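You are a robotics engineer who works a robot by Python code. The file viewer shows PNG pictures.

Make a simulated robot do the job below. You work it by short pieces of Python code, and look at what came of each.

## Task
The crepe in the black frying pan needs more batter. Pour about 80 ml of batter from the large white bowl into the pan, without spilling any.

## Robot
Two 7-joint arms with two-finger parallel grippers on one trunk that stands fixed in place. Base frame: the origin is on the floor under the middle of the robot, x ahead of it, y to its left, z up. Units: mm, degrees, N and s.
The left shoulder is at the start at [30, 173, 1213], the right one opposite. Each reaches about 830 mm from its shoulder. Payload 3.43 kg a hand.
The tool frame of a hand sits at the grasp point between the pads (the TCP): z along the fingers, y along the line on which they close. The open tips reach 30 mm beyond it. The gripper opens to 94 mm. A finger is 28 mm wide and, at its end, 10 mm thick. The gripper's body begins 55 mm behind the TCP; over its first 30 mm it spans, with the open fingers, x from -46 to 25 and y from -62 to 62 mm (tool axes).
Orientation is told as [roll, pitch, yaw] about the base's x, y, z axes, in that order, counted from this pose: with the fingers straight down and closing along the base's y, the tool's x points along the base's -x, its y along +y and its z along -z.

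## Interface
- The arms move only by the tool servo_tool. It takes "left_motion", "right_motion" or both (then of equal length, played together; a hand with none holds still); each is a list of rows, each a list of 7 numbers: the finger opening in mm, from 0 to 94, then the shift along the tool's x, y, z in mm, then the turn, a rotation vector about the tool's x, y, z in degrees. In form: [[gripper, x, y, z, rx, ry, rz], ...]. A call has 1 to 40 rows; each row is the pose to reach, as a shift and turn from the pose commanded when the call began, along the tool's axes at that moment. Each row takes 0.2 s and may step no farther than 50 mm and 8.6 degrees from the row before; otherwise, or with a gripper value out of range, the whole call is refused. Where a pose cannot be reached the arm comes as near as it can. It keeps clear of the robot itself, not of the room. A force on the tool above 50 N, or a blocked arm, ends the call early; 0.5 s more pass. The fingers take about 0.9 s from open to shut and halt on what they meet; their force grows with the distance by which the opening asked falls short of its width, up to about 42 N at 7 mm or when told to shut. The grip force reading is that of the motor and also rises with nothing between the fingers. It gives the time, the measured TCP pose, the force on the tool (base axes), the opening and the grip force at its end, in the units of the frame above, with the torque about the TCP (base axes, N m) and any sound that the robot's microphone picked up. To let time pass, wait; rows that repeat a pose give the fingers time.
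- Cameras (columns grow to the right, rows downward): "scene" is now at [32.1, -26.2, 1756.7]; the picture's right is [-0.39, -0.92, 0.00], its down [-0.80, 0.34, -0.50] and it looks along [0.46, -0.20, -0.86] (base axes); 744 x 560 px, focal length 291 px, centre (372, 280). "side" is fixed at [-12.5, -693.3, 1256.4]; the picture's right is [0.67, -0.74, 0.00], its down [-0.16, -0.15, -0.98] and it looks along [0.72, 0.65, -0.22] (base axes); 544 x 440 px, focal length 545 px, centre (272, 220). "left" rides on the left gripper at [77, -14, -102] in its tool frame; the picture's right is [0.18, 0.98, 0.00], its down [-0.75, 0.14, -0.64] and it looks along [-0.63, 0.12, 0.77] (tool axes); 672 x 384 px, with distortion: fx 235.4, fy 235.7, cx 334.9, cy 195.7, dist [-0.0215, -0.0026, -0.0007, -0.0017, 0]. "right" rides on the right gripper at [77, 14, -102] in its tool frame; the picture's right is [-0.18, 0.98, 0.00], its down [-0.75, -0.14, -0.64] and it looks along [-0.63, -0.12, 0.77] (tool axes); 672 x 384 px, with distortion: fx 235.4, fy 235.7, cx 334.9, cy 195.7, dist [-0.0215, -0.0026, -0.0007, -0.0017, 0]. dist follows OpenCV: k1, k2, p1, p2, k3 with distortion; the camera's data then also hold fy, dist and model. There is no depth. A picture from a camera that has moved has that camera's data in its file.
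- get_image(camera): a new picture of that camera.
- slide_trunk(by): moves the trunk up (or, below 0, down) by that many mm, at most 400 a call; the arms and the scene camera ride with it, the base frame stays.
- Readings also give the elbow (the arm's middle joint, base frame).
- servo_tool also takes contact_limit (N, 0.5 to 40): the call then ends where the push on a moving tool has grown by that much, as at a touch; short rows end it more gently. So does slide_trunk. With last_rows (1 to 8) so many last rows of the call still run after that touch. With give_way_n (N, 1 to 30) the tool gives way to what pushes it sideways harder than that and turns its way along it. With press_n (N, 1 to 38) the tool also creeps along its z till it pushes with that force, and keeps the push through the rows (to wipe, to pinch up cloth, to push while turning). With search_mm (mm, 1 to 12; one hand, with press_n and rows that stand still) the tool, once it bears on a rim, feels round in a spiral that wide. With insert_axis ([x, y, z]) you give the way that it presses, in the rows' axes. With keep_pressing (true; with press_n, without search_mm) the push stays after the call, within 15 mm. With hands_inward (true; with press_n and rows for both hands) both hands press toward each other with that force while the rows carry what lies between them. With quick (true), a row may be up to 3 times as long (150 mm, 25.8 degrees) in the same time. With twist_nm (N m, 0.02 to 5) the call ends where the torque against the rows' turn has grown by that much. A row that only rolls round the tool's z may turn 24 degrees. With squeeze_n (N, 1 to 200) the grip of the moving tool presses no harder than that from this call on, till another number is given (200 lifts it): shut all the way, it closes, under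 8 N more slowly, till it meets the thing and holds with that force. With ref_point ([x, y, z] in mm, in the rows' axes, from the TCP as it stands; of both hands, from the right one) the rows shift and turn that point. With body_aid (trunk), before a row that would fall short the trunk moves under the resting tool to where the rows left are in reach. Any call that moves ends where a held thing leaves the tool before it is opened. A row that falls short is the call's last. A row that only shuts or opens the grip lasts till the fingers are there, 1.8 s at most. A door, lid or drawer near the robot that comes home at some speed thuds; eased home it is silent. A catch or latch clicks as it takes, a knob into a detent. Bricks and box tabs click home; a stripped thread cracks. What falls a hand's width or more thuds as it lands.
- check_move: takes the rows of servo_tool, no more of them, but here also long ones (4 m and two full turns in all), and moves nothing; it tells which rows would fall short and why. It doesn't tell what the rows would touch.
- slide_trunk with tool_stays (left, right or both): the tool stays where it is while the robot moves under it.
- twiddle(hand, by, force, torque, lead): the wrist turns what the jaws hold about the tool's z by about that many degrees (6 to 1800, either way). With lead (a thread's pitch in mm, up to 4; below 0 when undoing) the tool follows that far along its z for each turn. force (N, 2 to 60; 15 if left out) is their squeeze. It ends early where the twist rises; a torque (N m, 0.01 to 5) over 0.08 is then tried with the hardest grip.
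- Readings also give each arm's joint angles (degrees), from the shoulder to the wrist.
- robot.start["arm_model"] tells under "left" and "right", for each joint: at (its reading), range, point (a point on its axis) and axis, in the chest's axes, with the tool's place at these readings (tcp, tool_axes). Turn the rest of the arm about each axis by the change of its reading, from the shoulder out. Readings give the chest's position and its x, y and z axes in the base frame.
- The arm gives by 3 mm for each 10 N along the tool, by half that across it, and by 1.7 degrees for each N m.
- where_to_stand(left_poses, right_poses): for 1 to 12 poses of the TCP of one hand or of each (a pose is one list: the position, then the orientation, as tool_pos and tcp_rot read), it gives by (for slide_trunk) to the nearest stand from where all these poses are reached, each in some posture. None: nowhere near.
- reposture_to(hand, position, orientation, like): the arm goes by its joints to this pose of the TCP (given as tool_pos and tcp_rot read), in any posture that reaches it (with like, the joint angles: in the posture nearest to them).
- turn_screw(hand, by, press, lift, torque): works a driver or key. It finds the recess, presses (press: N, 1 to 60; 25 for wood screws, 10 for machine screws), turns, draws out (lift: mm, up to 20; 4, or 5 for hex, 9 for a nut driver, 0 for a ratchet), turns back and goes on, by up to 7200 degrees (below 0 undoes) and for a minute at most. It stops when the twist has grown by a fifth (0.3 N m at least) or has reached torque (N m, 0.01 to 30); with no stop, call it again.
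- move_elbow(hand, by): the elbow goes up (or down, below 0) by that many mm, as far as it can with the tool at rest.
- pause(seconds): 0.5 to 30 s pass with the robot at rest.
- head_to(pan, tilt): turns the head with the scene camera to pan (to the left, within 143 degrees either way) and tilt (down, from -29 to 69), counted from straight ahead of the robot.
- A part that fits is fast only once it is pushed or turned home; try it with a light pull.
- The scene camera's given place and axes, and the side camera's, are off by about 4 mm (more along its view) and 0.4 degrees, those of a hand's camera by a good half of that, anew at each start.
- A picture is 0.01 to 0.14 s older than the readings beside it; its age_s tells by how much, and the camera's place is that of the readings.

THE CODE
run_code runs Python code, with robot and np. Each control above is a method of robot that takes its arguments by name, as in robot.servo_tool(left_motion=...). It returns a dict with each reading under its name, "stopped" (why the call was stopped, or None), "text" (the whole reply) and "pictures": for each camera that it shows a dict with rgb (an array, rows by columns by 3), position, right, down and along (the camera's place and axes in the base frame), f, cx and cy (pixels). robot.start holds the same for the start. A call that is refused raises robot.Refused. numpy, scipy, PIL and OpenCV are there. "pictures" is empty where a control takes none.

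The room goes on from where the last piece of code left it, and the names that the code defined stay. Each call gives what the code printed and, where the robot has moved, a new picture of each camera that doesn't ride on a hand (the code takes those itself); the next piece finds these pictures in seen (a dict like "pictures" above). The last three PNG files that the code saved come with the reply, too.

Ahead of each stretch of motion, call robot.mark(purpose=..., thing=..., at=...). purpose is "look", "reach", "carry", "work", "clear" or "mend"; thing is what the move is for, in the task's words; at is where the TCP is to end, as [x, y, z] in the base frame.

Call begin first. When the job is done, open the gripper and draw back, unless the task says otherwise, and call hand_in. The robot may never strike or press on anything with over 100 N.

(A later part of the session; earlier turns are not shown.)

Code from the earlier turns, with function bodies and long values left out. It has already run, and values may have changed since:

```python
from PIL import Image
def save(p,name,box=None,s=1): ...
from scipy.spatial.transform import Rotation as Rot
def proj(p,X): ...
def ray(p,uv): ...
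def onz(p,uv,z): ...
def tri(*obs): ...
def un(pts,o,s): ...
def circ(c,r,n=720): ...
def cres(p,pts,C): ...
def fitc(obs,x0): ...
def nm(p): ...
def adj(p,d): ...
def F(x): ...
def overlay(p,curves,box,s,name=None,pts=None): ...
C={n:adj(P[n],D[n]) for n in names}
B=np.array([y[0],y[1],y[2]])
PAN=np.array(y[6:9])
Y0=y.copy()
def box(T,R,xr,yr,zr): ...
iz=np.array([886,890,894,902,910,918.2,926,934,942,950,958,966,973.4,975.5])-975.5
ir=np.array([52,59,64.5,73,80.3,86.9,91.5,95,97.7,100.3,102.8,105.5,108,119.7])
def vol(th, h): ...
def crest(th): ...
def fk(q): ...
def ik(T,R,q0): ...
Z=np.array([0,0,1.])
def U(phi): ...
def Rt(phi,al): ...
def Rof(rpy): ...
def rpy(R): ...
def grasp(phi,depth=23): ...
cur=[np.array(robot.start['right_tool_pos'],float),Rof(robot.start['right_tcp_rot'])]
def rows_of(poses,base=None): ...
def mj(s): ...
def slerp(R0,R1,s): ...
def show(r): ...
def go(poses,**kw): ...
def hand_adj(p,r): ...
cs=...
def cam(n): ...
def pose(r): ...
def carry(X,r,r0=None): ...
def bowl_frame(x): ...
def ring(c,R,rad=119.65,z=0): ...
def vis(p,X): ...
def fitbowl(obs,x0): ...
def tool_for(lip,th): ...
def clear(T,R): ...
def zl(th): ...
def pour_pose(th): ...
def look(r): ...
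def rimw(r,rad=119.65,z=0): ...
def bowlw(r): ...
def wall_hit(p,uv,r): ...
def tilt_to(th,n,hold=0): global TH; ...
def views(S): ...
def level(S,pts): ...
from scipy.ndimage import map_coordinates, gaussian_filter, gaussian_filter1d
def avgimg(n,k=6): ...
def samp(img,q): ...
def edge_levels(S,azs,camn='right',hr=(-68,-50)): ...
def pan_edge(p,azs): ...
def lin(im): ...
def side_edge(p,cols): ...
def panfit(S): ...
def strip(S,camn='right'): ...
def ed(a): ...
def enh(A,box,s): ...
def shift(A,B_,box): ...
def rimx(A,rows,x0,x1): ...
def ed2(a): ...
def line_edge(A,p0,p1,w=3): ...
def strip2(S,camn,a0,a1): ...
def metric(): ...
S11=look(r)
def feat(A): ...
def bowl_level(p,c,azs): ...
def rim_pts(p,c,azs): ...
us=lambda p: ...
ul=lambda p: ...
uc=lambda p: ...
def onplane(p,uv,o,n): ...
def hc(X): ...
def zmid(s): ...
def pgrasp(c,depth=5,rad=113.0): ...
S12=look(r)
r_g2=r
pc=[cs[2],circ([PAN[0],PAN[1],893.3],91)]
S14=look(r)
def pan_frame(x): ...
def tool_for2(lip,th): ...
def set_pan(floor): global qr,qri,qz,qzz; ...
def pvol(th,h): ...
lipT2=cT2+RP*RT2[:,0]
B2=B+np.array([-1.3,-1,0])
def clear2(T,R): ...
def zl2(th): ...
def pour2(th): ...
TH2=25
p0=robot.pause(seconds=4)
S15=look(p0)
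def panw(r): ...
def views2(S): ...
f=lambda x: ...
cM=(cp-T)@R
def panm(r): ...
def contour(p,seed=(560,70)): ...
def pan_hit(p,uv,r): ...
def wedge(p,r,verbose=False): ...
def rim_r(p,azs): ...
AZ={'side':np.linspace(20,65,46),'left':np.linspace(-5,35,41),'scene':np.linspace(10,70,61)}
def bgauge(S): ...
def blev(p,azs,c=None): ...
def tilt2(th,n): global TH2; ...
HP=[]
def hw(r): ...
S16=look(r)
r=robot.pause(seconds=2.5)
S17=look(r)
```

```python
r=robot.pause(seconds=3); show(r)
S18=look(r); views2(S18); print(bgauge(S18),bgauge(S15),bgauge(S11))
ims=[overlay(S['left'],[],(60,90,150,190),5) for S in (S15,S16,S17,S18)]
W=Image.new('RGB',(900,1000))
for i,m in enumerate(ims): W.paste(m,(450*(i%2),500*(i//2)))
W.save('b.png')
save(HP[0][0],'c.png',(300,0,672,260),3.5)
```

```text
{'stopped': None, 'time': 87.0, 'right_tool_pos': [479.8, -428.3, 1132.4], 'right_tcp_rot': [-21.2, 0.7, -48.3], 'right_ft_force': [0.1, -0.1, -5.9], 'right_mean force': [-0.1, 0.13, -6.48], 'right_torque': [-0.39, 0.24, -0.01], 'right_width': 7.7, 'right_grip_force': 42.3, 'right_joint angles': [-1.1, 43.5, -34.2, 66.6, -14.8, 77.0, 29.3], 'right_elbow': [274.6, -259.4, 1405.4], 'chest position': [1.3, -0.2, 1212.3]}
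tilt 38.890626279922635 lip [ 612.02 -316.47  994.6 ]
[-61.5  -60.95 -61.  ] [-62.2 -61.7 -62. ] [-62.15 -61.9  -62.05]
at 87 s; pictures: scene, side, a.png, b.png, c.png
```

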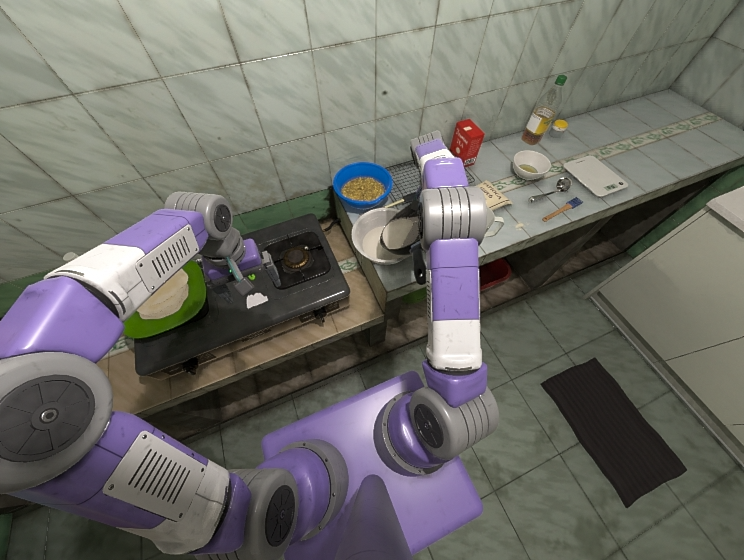

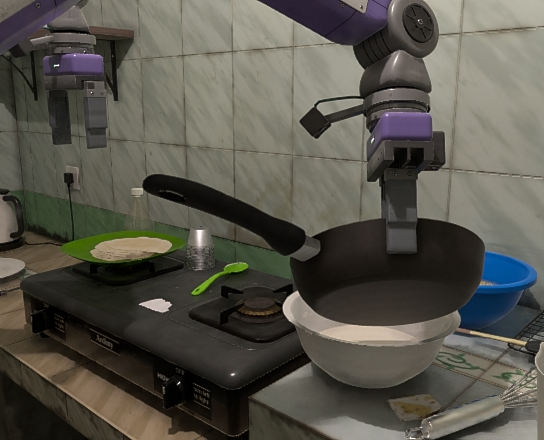

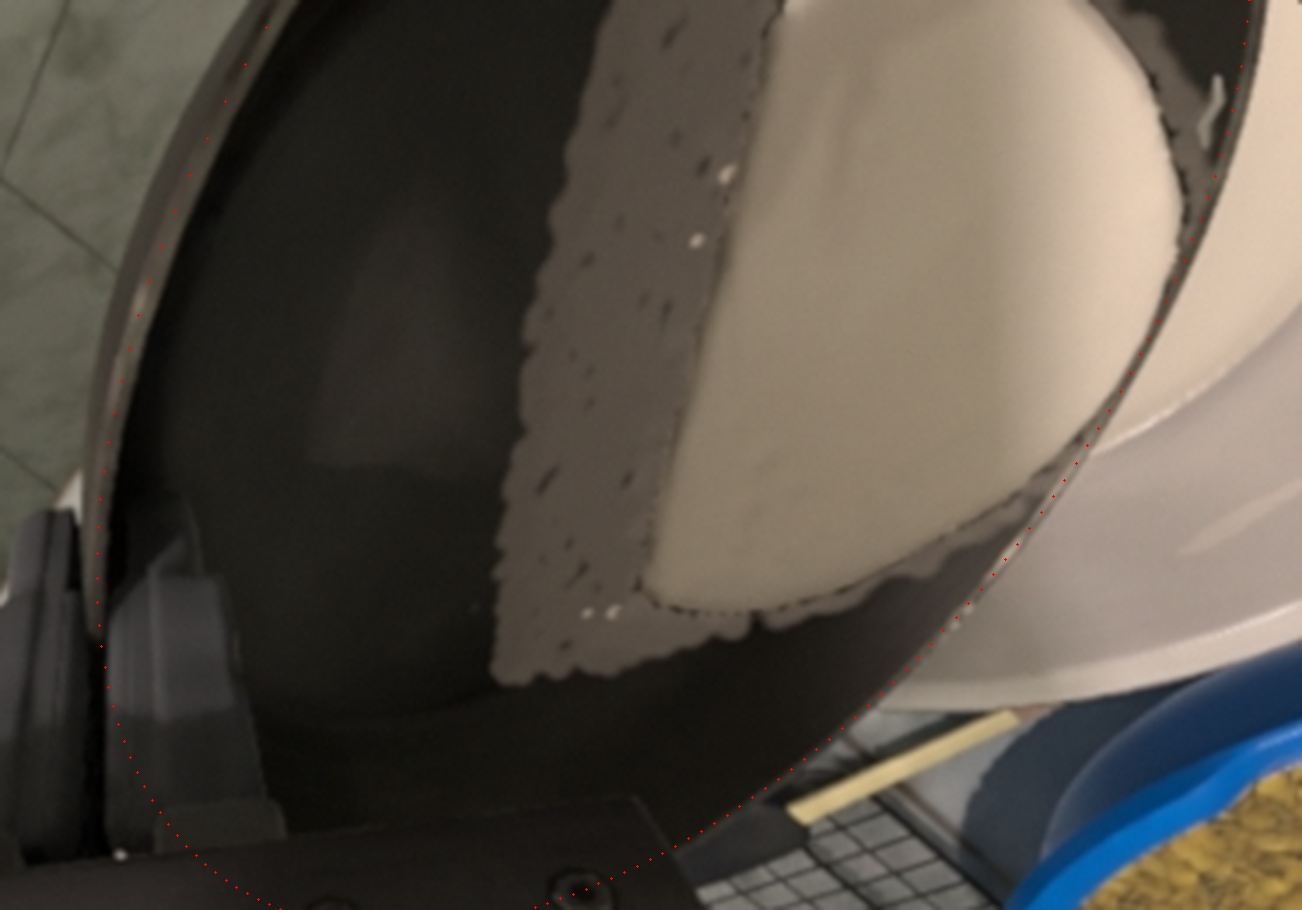

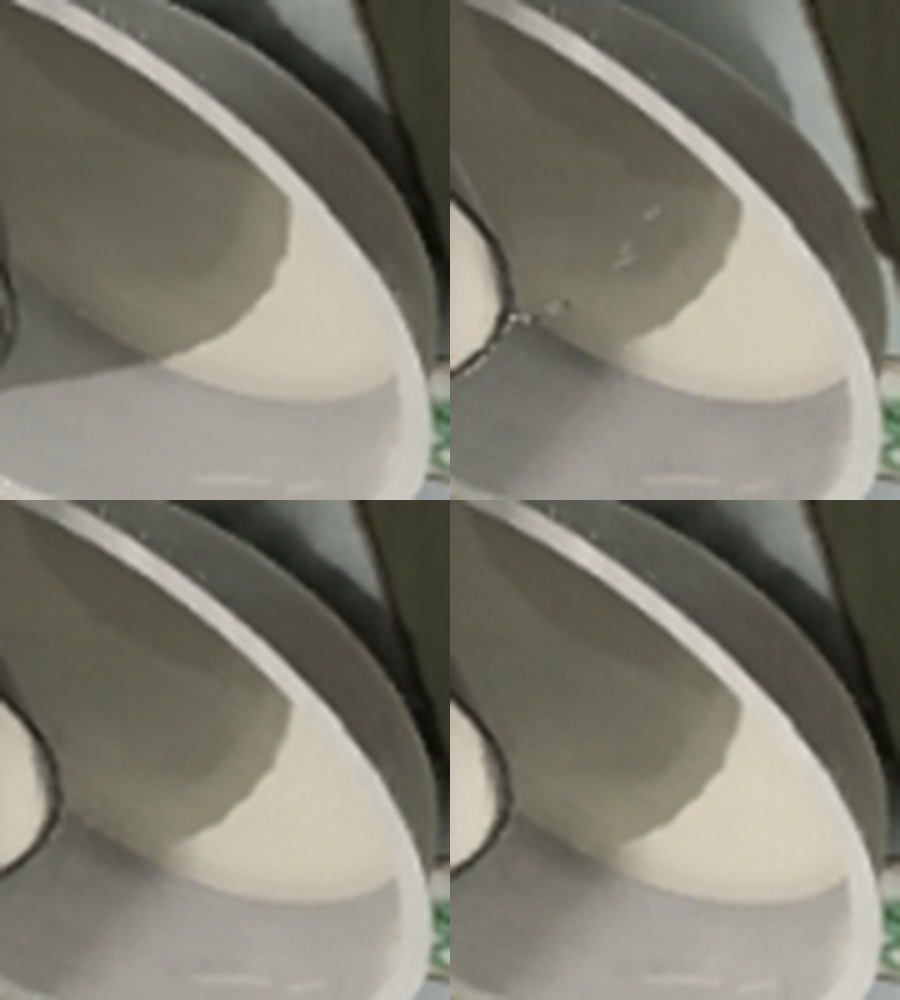

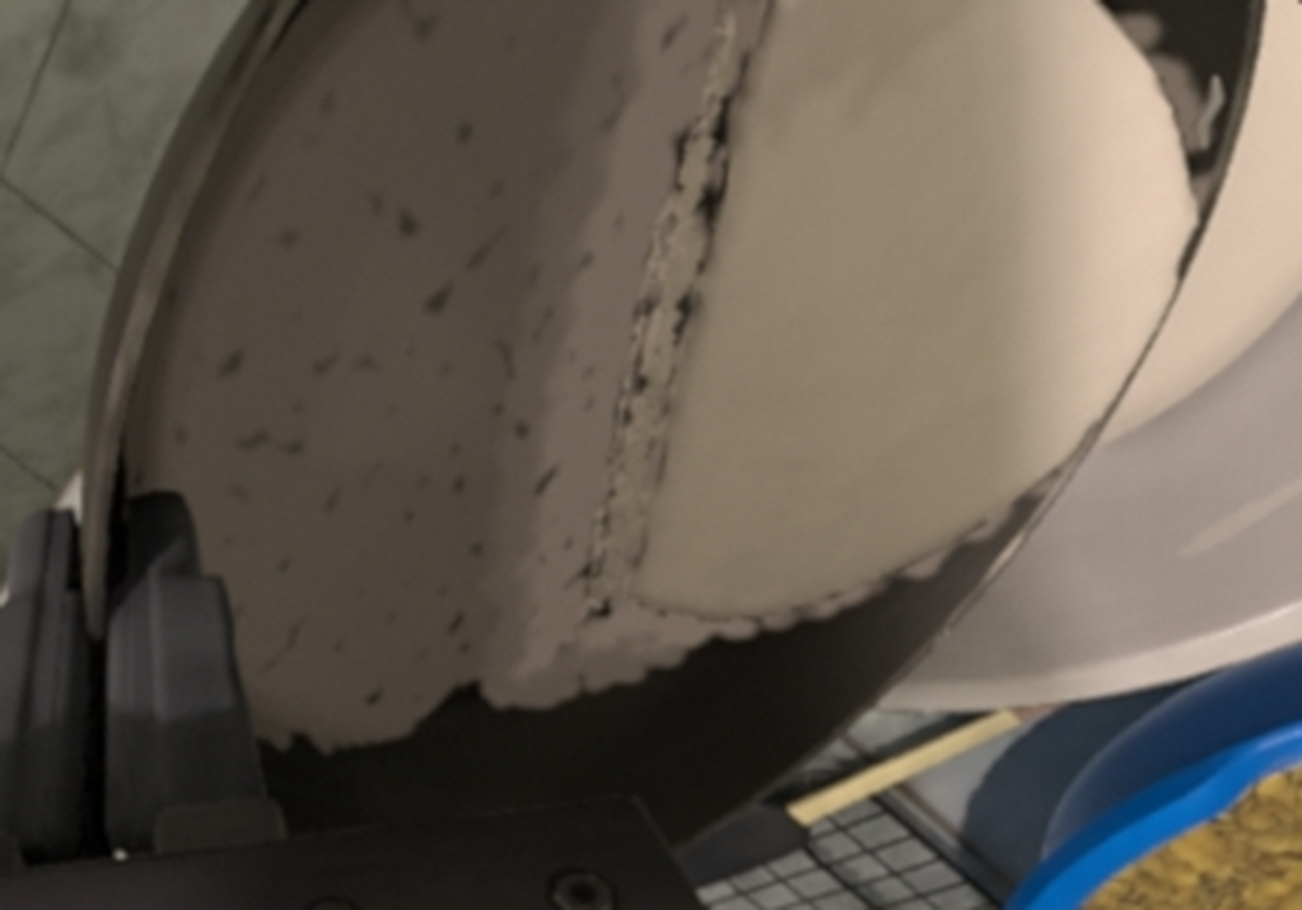

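```python
r=tilt2(40.1,3)
r=robot.pause(seconds=4); show(r); print(panm(r)[2])
S19=look(r); print(bgauge(S19))
r=tilt2(25,10)
p1=robot.pause(seconds=4); show(p1)
S20=look(p1); views2(S20); print(bgauge(S20),wedge(S20['right'],p1))
save(S19['right'],'c.png',(300,0,672,260),3.5)
```

```text
{'stopped': None, 'time': 92.1, 'right_tool_pos': [480.1, -427.3, 1135.2], 'right_tcp_rot': [-22.5, 0.7, -48.3], 'right_ft_force': [1.0, 0.2, -6.5], 'right_mean force': [0.0, 0.07, -6.64], 'right_torque': [-0.36, 0.19, 0.0], 'right_width': 7.7, 'right_grip_force': 42.1, 'right_joint angles': [-1.6, 44.2, -34.5, 65.5, -15.4, 78.3, 29.8], 'right_elbow': [274.1, -257.2, 1403.3], 'chest position': [1.3, -0.2, 1212.3]}
40.844475842788576
[-61.25 -60.85 -60.75]
{'stopped': None, 'time': 98.7, 'right_tool_pos': [458.3, -447.4, 1104.5], 'right_tcp_rot': [-7.4, 0.9, -47.8], 'right_ft_force': [-0.8, -0.2, -7.0], 'right_mean force': [-0.14, -0.08, -6.54], 'right_torque': [-0.46, 0.31, 0.0], 'right_width': 7.7, 'right_grip_force': 42.3, 'right_joint angles': [6.3, 35.9, -30.0, 77.9, -7.8, 63.0, 21.7], 'right_elbow': [239.8, -293.1, 1427.0], 'chest position': [1.2, -0.2, 1212.3]}
tilt 25.092246123134743 lip [ 610.99 -316.6  1011.95]
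[-60.95 -60.45 -60.5 ] {'th': 25.75, 's': 38.6, 'head': -13.9, 'V': 76.0}
at 99 s; pictures: scene, side, a.png, b.png, c.png
```

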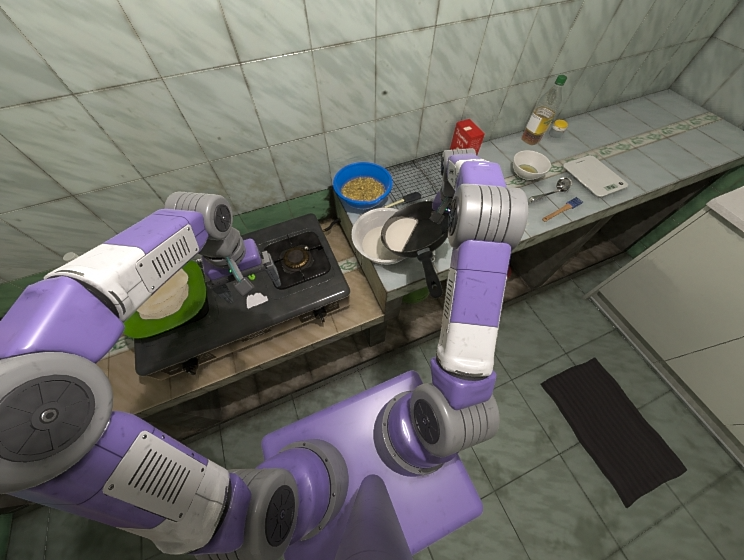

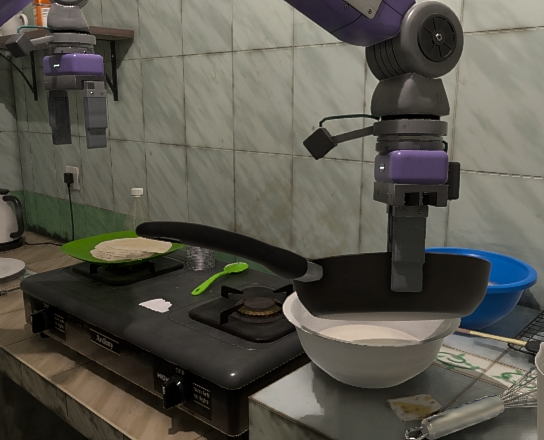

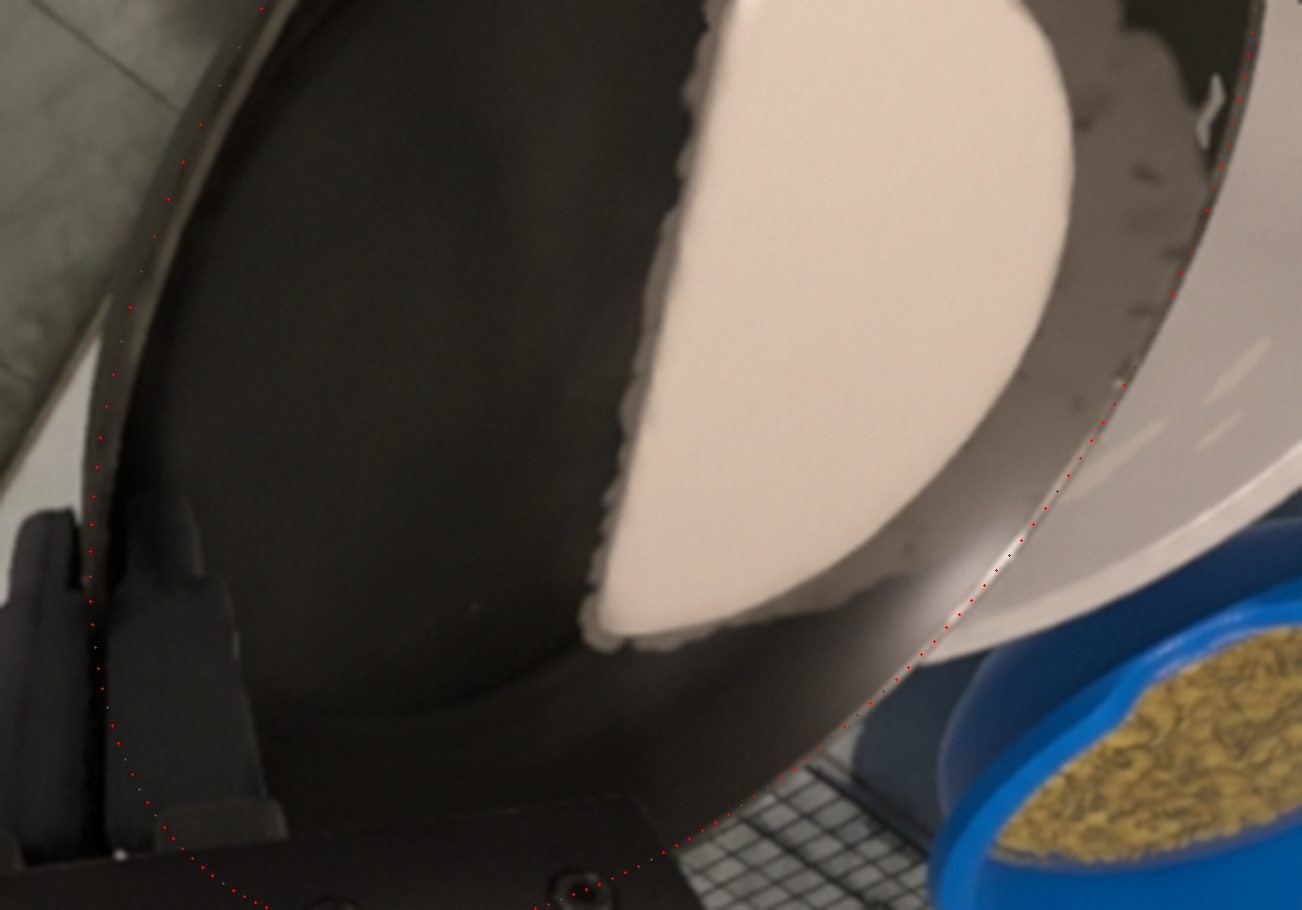

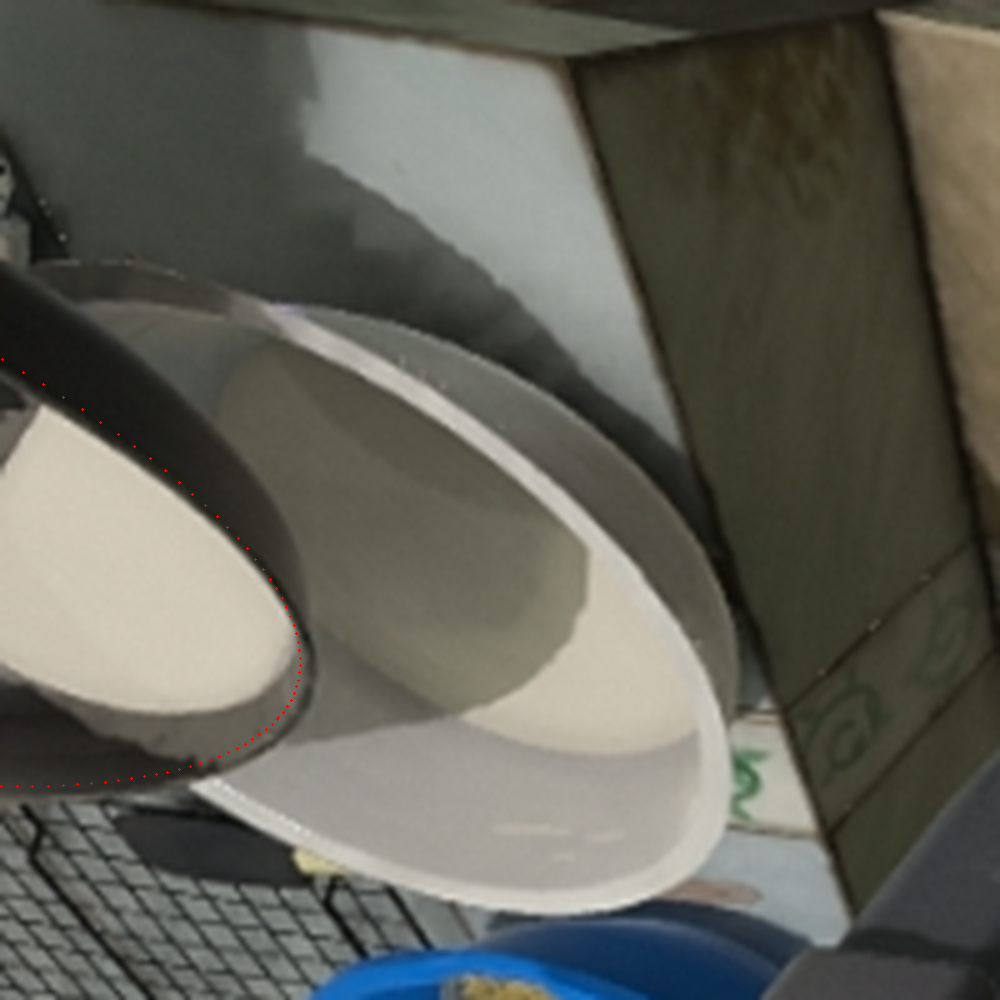

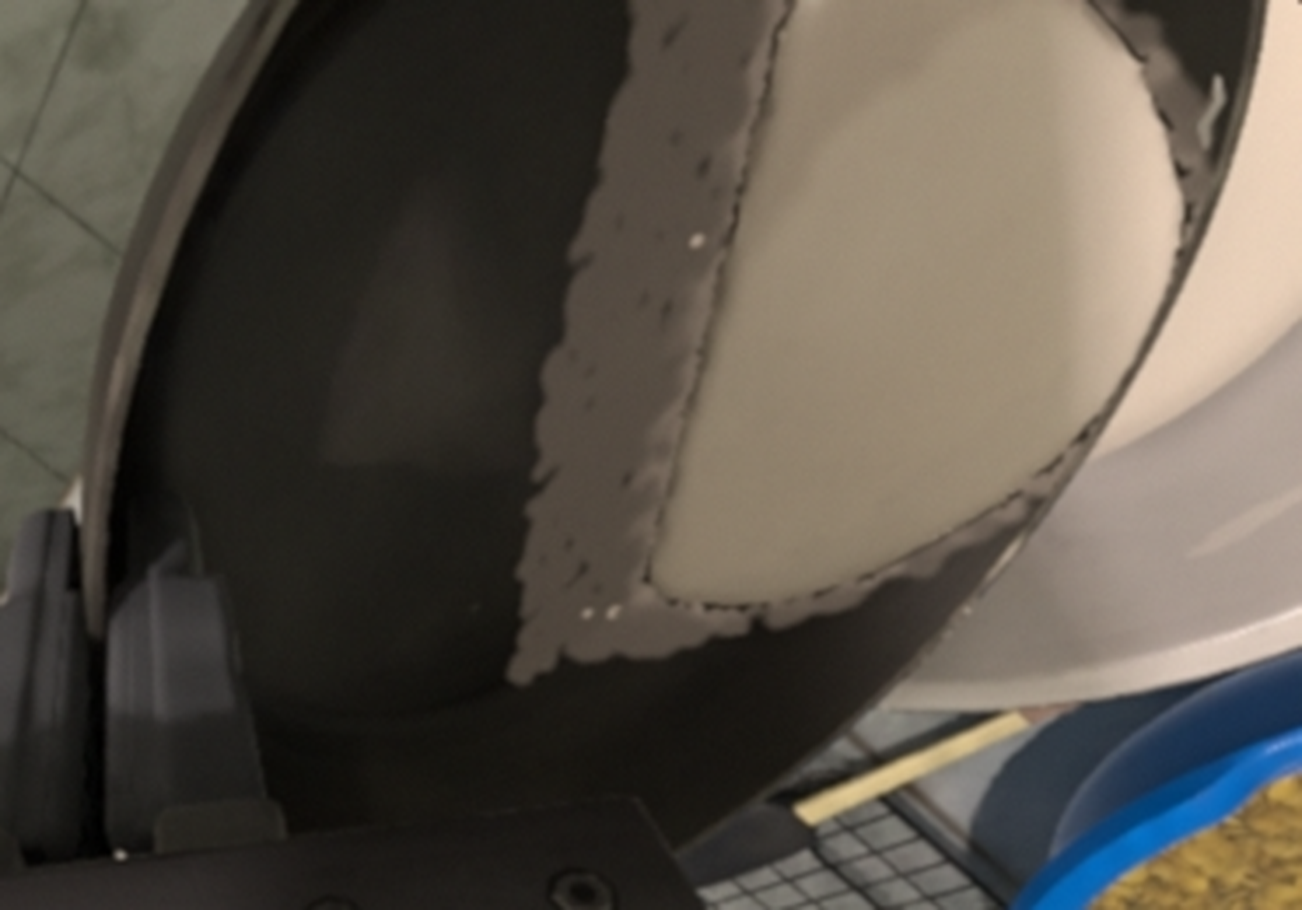

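```python
Tg,Rg=pose(r_g2)
RF=Rot.from_rotvec(np.radians(3.0)*Z).as_matrix()@Rof([19.6,0.4,-47.8]); TF=np.array([630.8,-83.0,Tg[2]])
print('pan centre at end',TF+RF@cM,PAN)
T0,R0=cur[0].copy(),cur[1].copy(); L0=T0+R0@lipT2; LF=TF+RF@lipT2
n=33; ps=[]
for i in range(1,n+1):
    a=mj(min(1,i/14)); s=mj(np.clip((i-5)/22,0,1)); dn=mj(np.clip((i-21)/12,0,1))
    R=slerp(R0,RF,a); L=L0+(LF-L0)*s; zt=zl2(25*(1-a))+6*a; L[2]=zt+(LF[2]+10-zt)*dn
    ps.append((0,L-R@lipT2,R))
cl=np.array([clear2(p[1],p[2]) for p in ps]); print(cl.min(0))
chk=robot.check_move(right_motion=rows_of(ps))['text']; print(chk)
assert cl[:,0].min()>18 and cl[:,1].min()>25 and 'every row' in chk
robot.mark(purpose='mend',thing='black frying pan',at=[float(v) for v in TF])
r=go(ps); show(r)
r=go([(0,TF+d*Z,RF) for d in (7,4,1.5,-0.5,-2,-3)],contact_limit=6); show(r)
S21=look(r)
overlay(S21['side'],pc,(90,225,340,345),5,'a.png')
overlay(S21['right'],[vis(S21['right'],c) for c in pc],(0,0,672,384),2,'b.png')
```

```text
pan centre at end [713.85  -8.69 938.39] [714.74  -8.18 937.42]
[ 20.6  59.1 890.5]
every row is in reach
{'stopped': None, 'time': 106.2, 'right_tool_pos': [630.8, -83.0, 945.8], 'right_tcp_rot': [19.7, 0.4, -44.8], 'right_ft_force': [0.2, 0.1, -6.8], 'right_torque': [-0.51, 0.32, 0.01], 'right_width': 7.7, 'right_grip_force': 42.2, 'right_joint angles': [-9.1, 68.0, -14.9, 65.7, 13.0, 34.4, 37.4], 'right_elbow': [337.0, -165.8, 1310.9], "right joints allow a turn about the tool's z of": [160.0, -250.0], 'chest position': [1.4, 0.1, 1212.3]}
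{'stopped': None, 'time': 107.7, 'right_tool_pos': [629.5, -82.8, 933.4], 'right_tcp_rot': [19.9, 0.5, -44.6], 'right_ft_force': [0.4, 0.2, -5.2], 'right_torque': [-0.45, 0.27, 0.0], 'right_width': 7.7, 'right_grip_force': 42.5, 'right_joint angles': [-8.4, 69.5, -14.5, 65.3, 13.2, 33.2, 36.9], 'right_elbow': [343.1, -165.4, 1301.7], "right joints allow a turn about the tool's z of": [160.0, -250.0], 'chest position': [1.3, 0.1, 1212.3]}
at 108 s; pictures: scene, side, a.png, b.png
```

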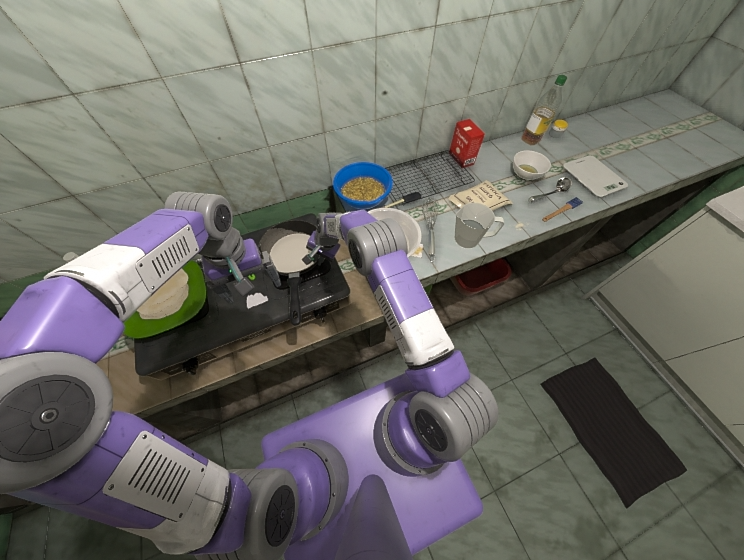

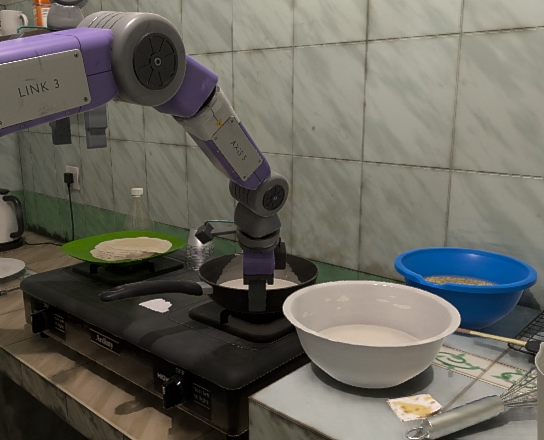

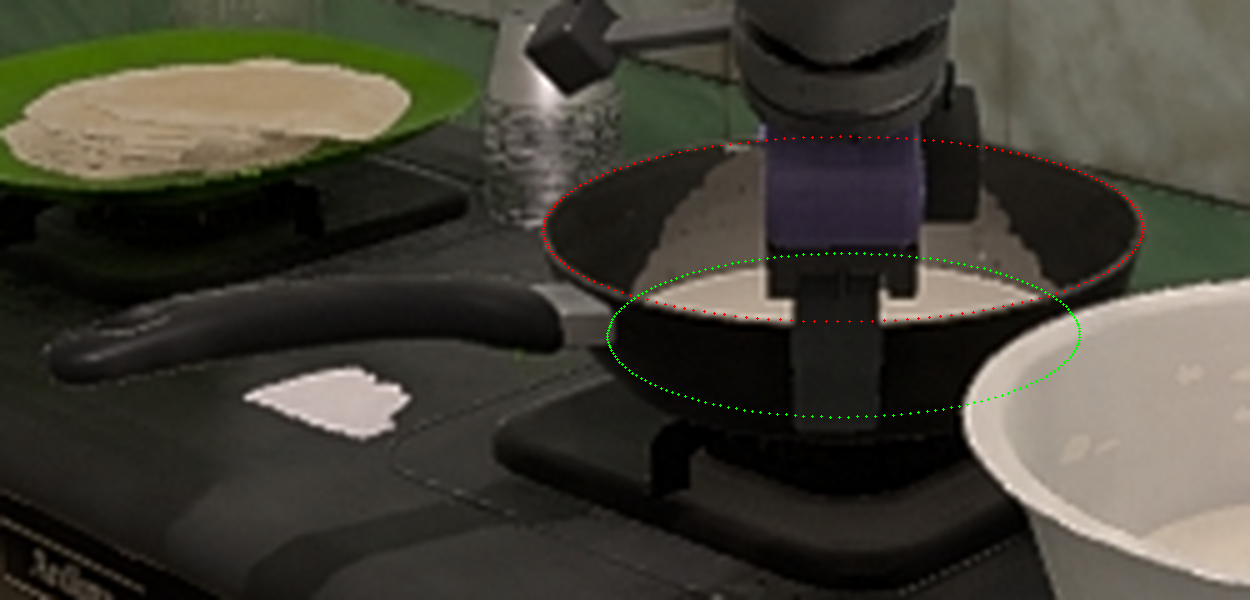

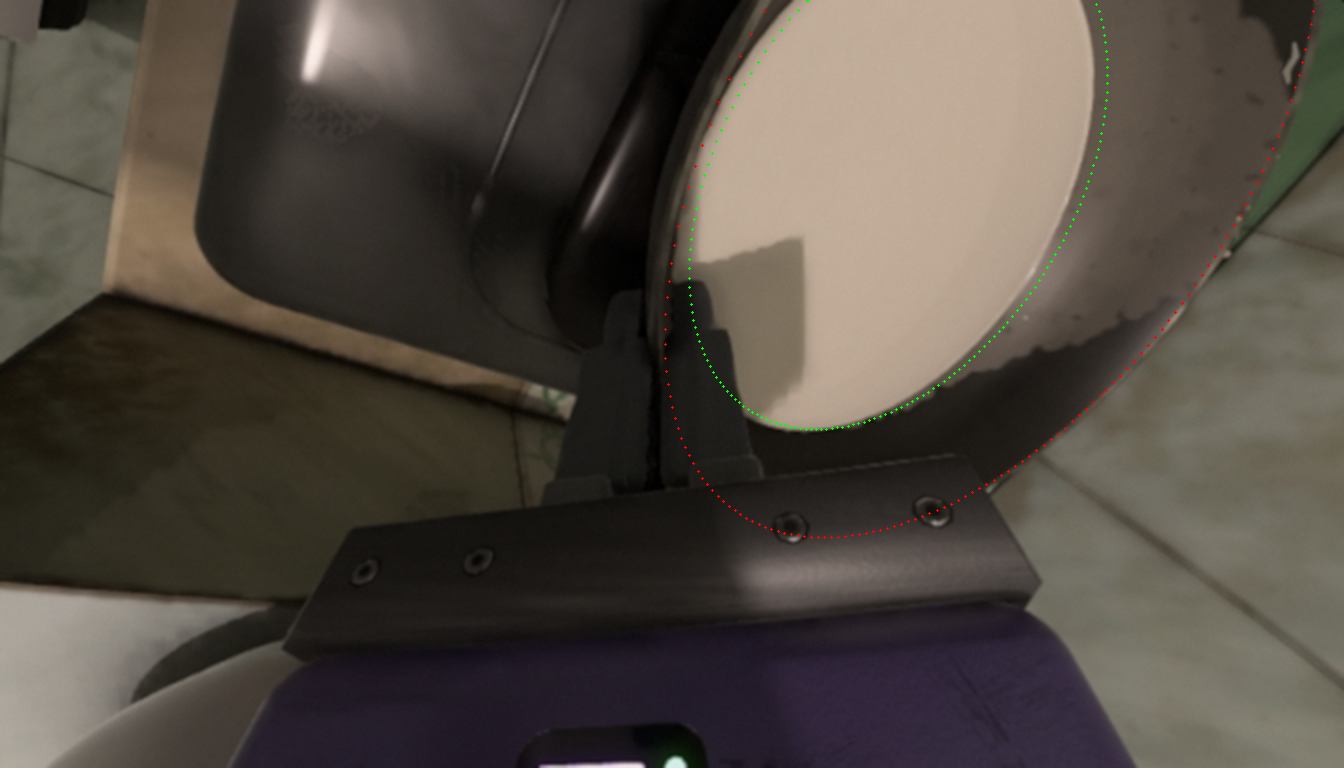

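```python
T0,R0=cur[0].copy(),cur[1].copy()
R1=R0@Rot.from_rotvec([np.radians(1.0),0,0]).as_matrix(); print(rpy(R0),rpy(R1)); assert rpy(R1)[0]<rpy(R0)[0]
T1=T0-1.0*Z
TE=np.array([500,-210,1150.])
robot.mark(purpose='clear',thing='black frying pan',at=[float(v) for v in TE])
ps=[(0,T0-0.5*Z,slerp(R0,R1,0.5)),(0,T1,R1),(15,T1,R1),(36,T1,R1)]
c1=T1-130*R1[:,2]; n=12
for i in range(1,n+1):
    s=0.5-0.5*np.cos(np.pi*i/n); Tn=(1-s)**2*T1+2*s*(1-s)*c1+s*s*TE
    ps.append((36 if Tn[2]<1010 else 94,Tn,R1))
r=go(ps); show(r)
S22=look(r)
print(metric(),panfit(S22),bgauge(S22))
overlay(S22['side'],[cs[0],cs[2]],(90,225,480,440),3.5,'a.png')
save(S22['left'],'b.png',(0,20,340,250),4)
save(S22['right'],'c.png',None,2)
```

```text
[ 19.6   0.4 -44.8] [ 18.6   0.4 -44.8]
{'stopped': None, 'time': 112.8, 'right_tool_pos': [498.5, -212.0, 1150.5], 'right_tcp_rot': [18.4, 0.2, -44.8], 'right_ft_force': [0.5, -0.3, 0.3], 'right_torque': [0.02, 0.0, -0.01], 'right_width': 93.8, 'right_grip_force': 0.0, 'right_joint angles': [-12.7, 23.7, -22.1, 100.5, 5.5, 43.9, 32.4], 'right_elbow': [187.6, -246.6, 1485.1], "right joints allow a turn about the tool's z of": [180.0, -260.0], 'chest position': [0.3, -0.0, 1212.4]}
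[1.06 0.55] [891.41  88.77] [-60.7  -60.45 -58.5 ]
at 113 s; pictures: scene, side, a.png, b.png, c.png
```

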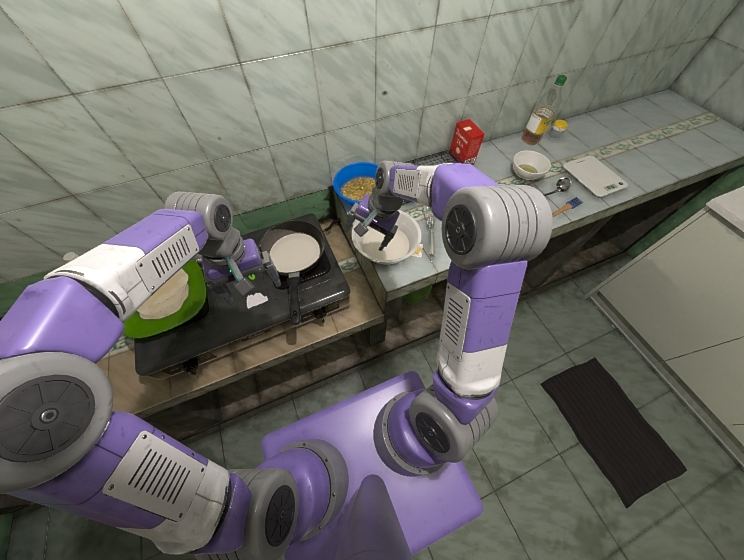

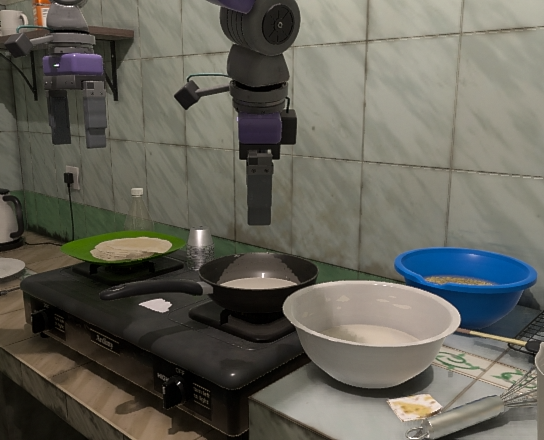

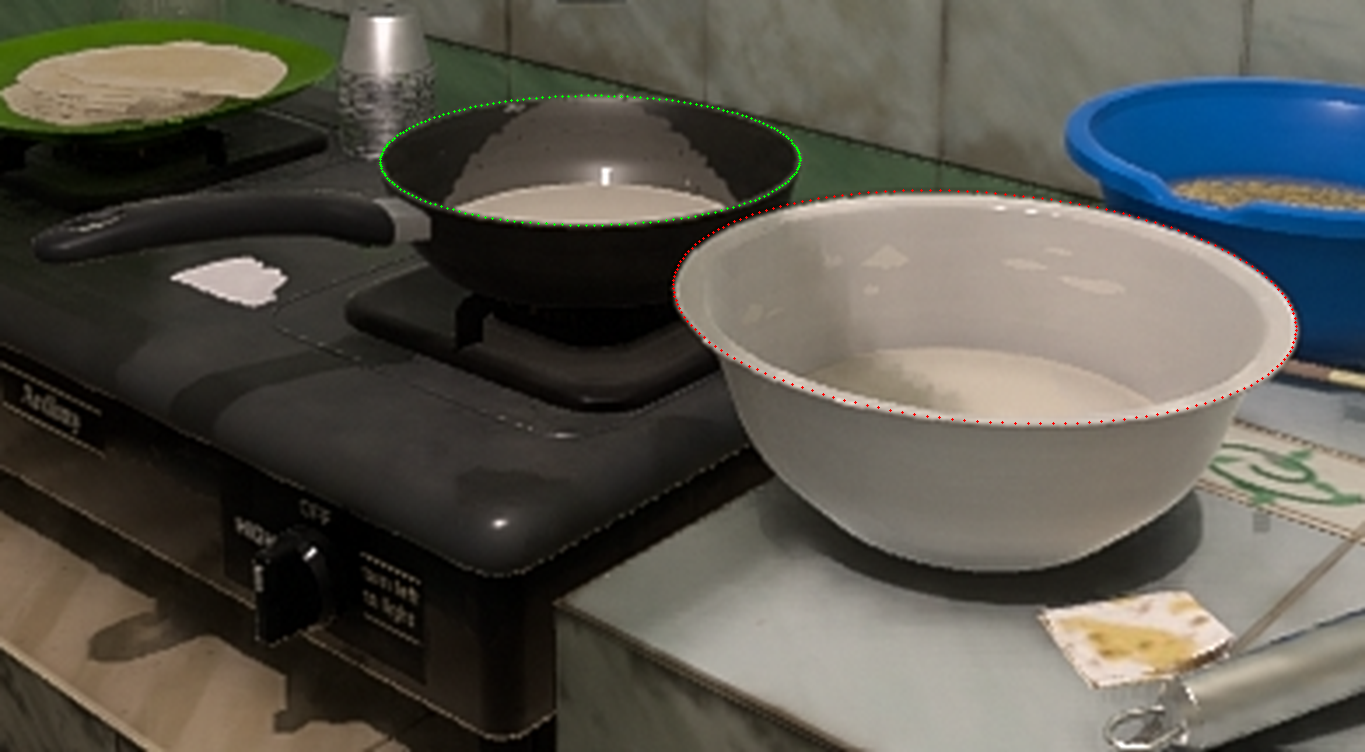

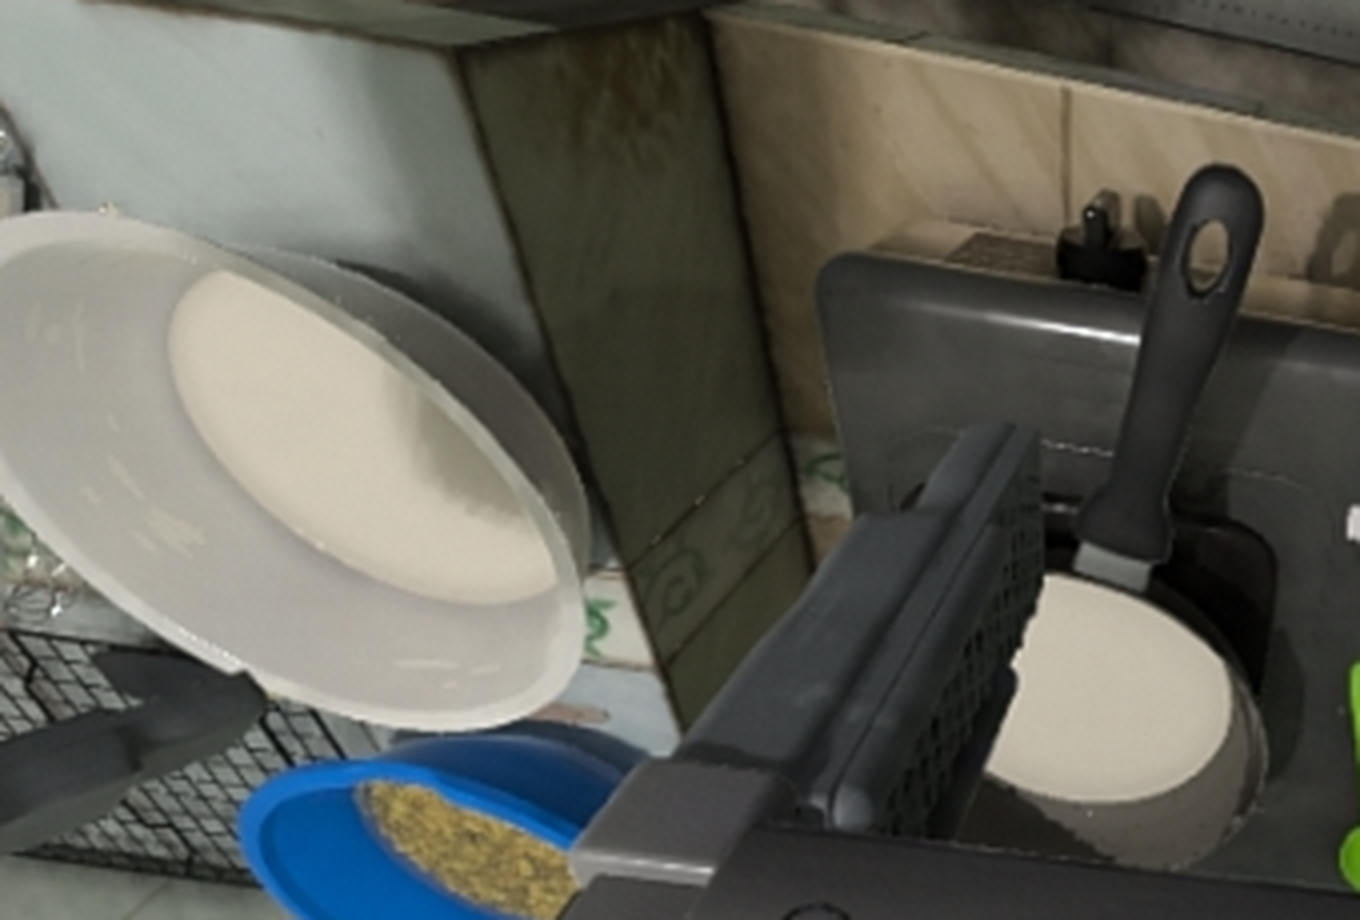

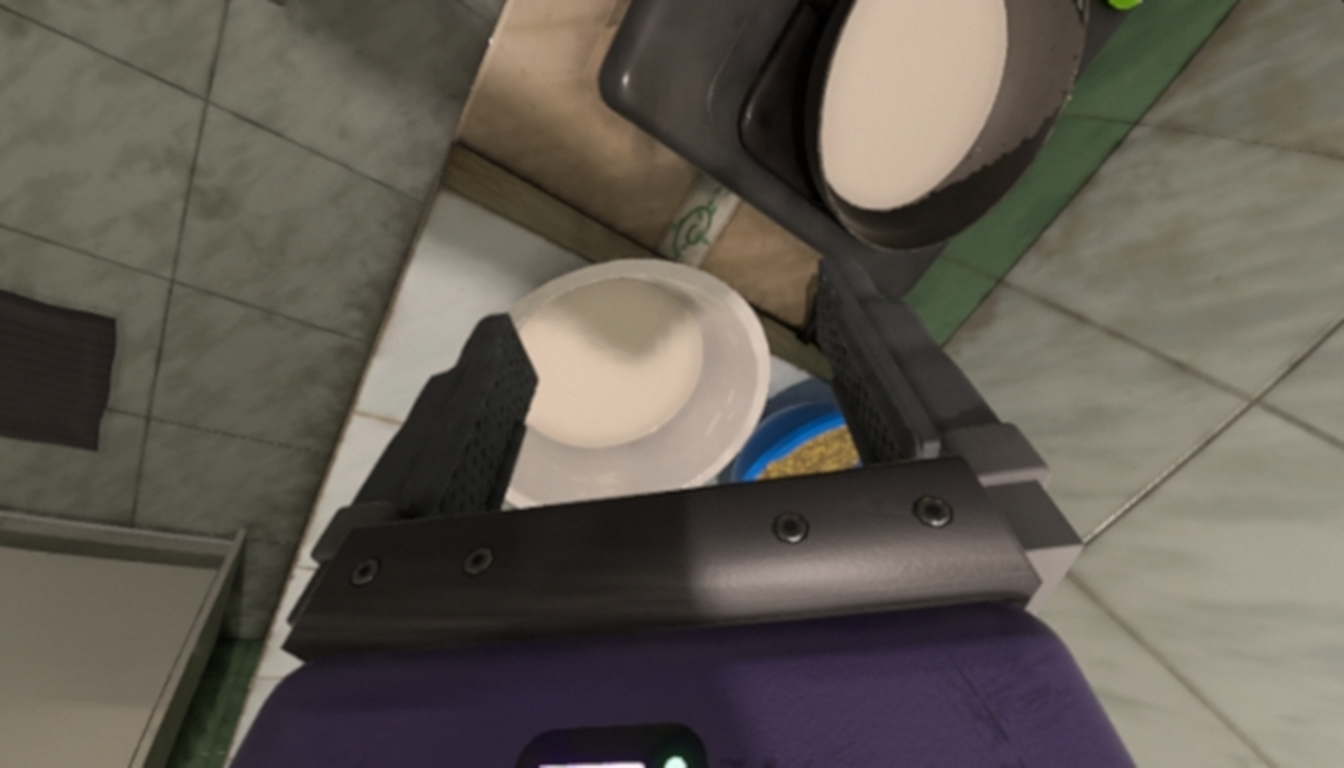

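```python
S23=look(r)
for n_ in ['right','left','side','scene']: S23[n_]['rgb']=avgimg(n_,3)
g=bgauge(S23); print(g,[round(vol(0,a)-vol(0,b)) for a,b in zip((-57.15,-57.1),g[:2])])
def pan_edge2(p,azs):
    im=np.asarray(p['rgb'],float).mean(2); rs=np.linspace(78,112,341)
    v=np.mean([samp(im,proj(p,np.c_[PAN[0]+rs*np.cos(a),PAN[1]+rs*np.sin(a),np.full(len(rs),Y0[10])])) for a in np.radians(azs)],0)
    return rs[(-gaussian_filter1d(v,15,order=1)).argmax()]
for n_,az in (('side',np.arange(15,70)),('scene',np.arange(-50,0)),('scene',np.arange(10,55))):
    print(n_,[round(pan_edge2(S[n_],az),2) for S in (C,S11,S23)])
W=Image.new('RGB',(1150,1300))
for i,S in enumerate((C,S23)): W.paste(overlay(S['scene'],[],(235,200,465,330),5),(0,650*i))
W.save('a.png')
```

```text
[-60.7  -60.45 -58.5 ] [80, 78]
side [np.float64(83.0), np.float64(99.6), np.float64(93.1)]
scene [np.float64(85.8), np.float64(93.3), np.float64(91.3)]
scene [np.float64(87.7), np.float64(95.3), np.float64(90.3)]
at 113 s; pictures: a.png
```

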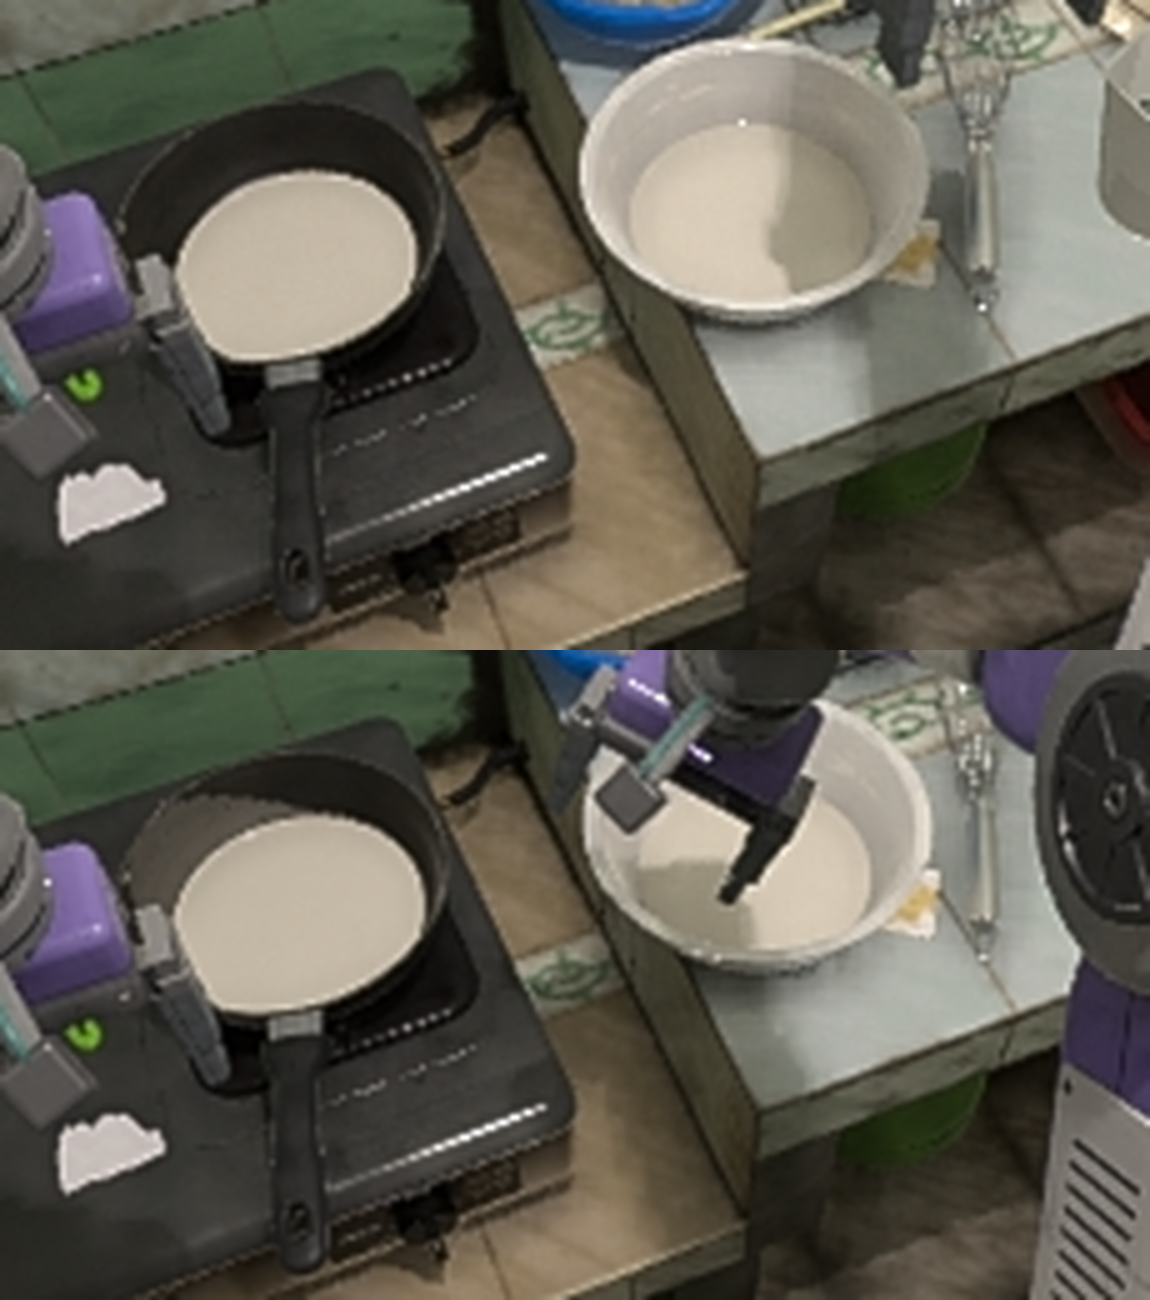

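Request:
hand_in()

```text
Handed in.
```

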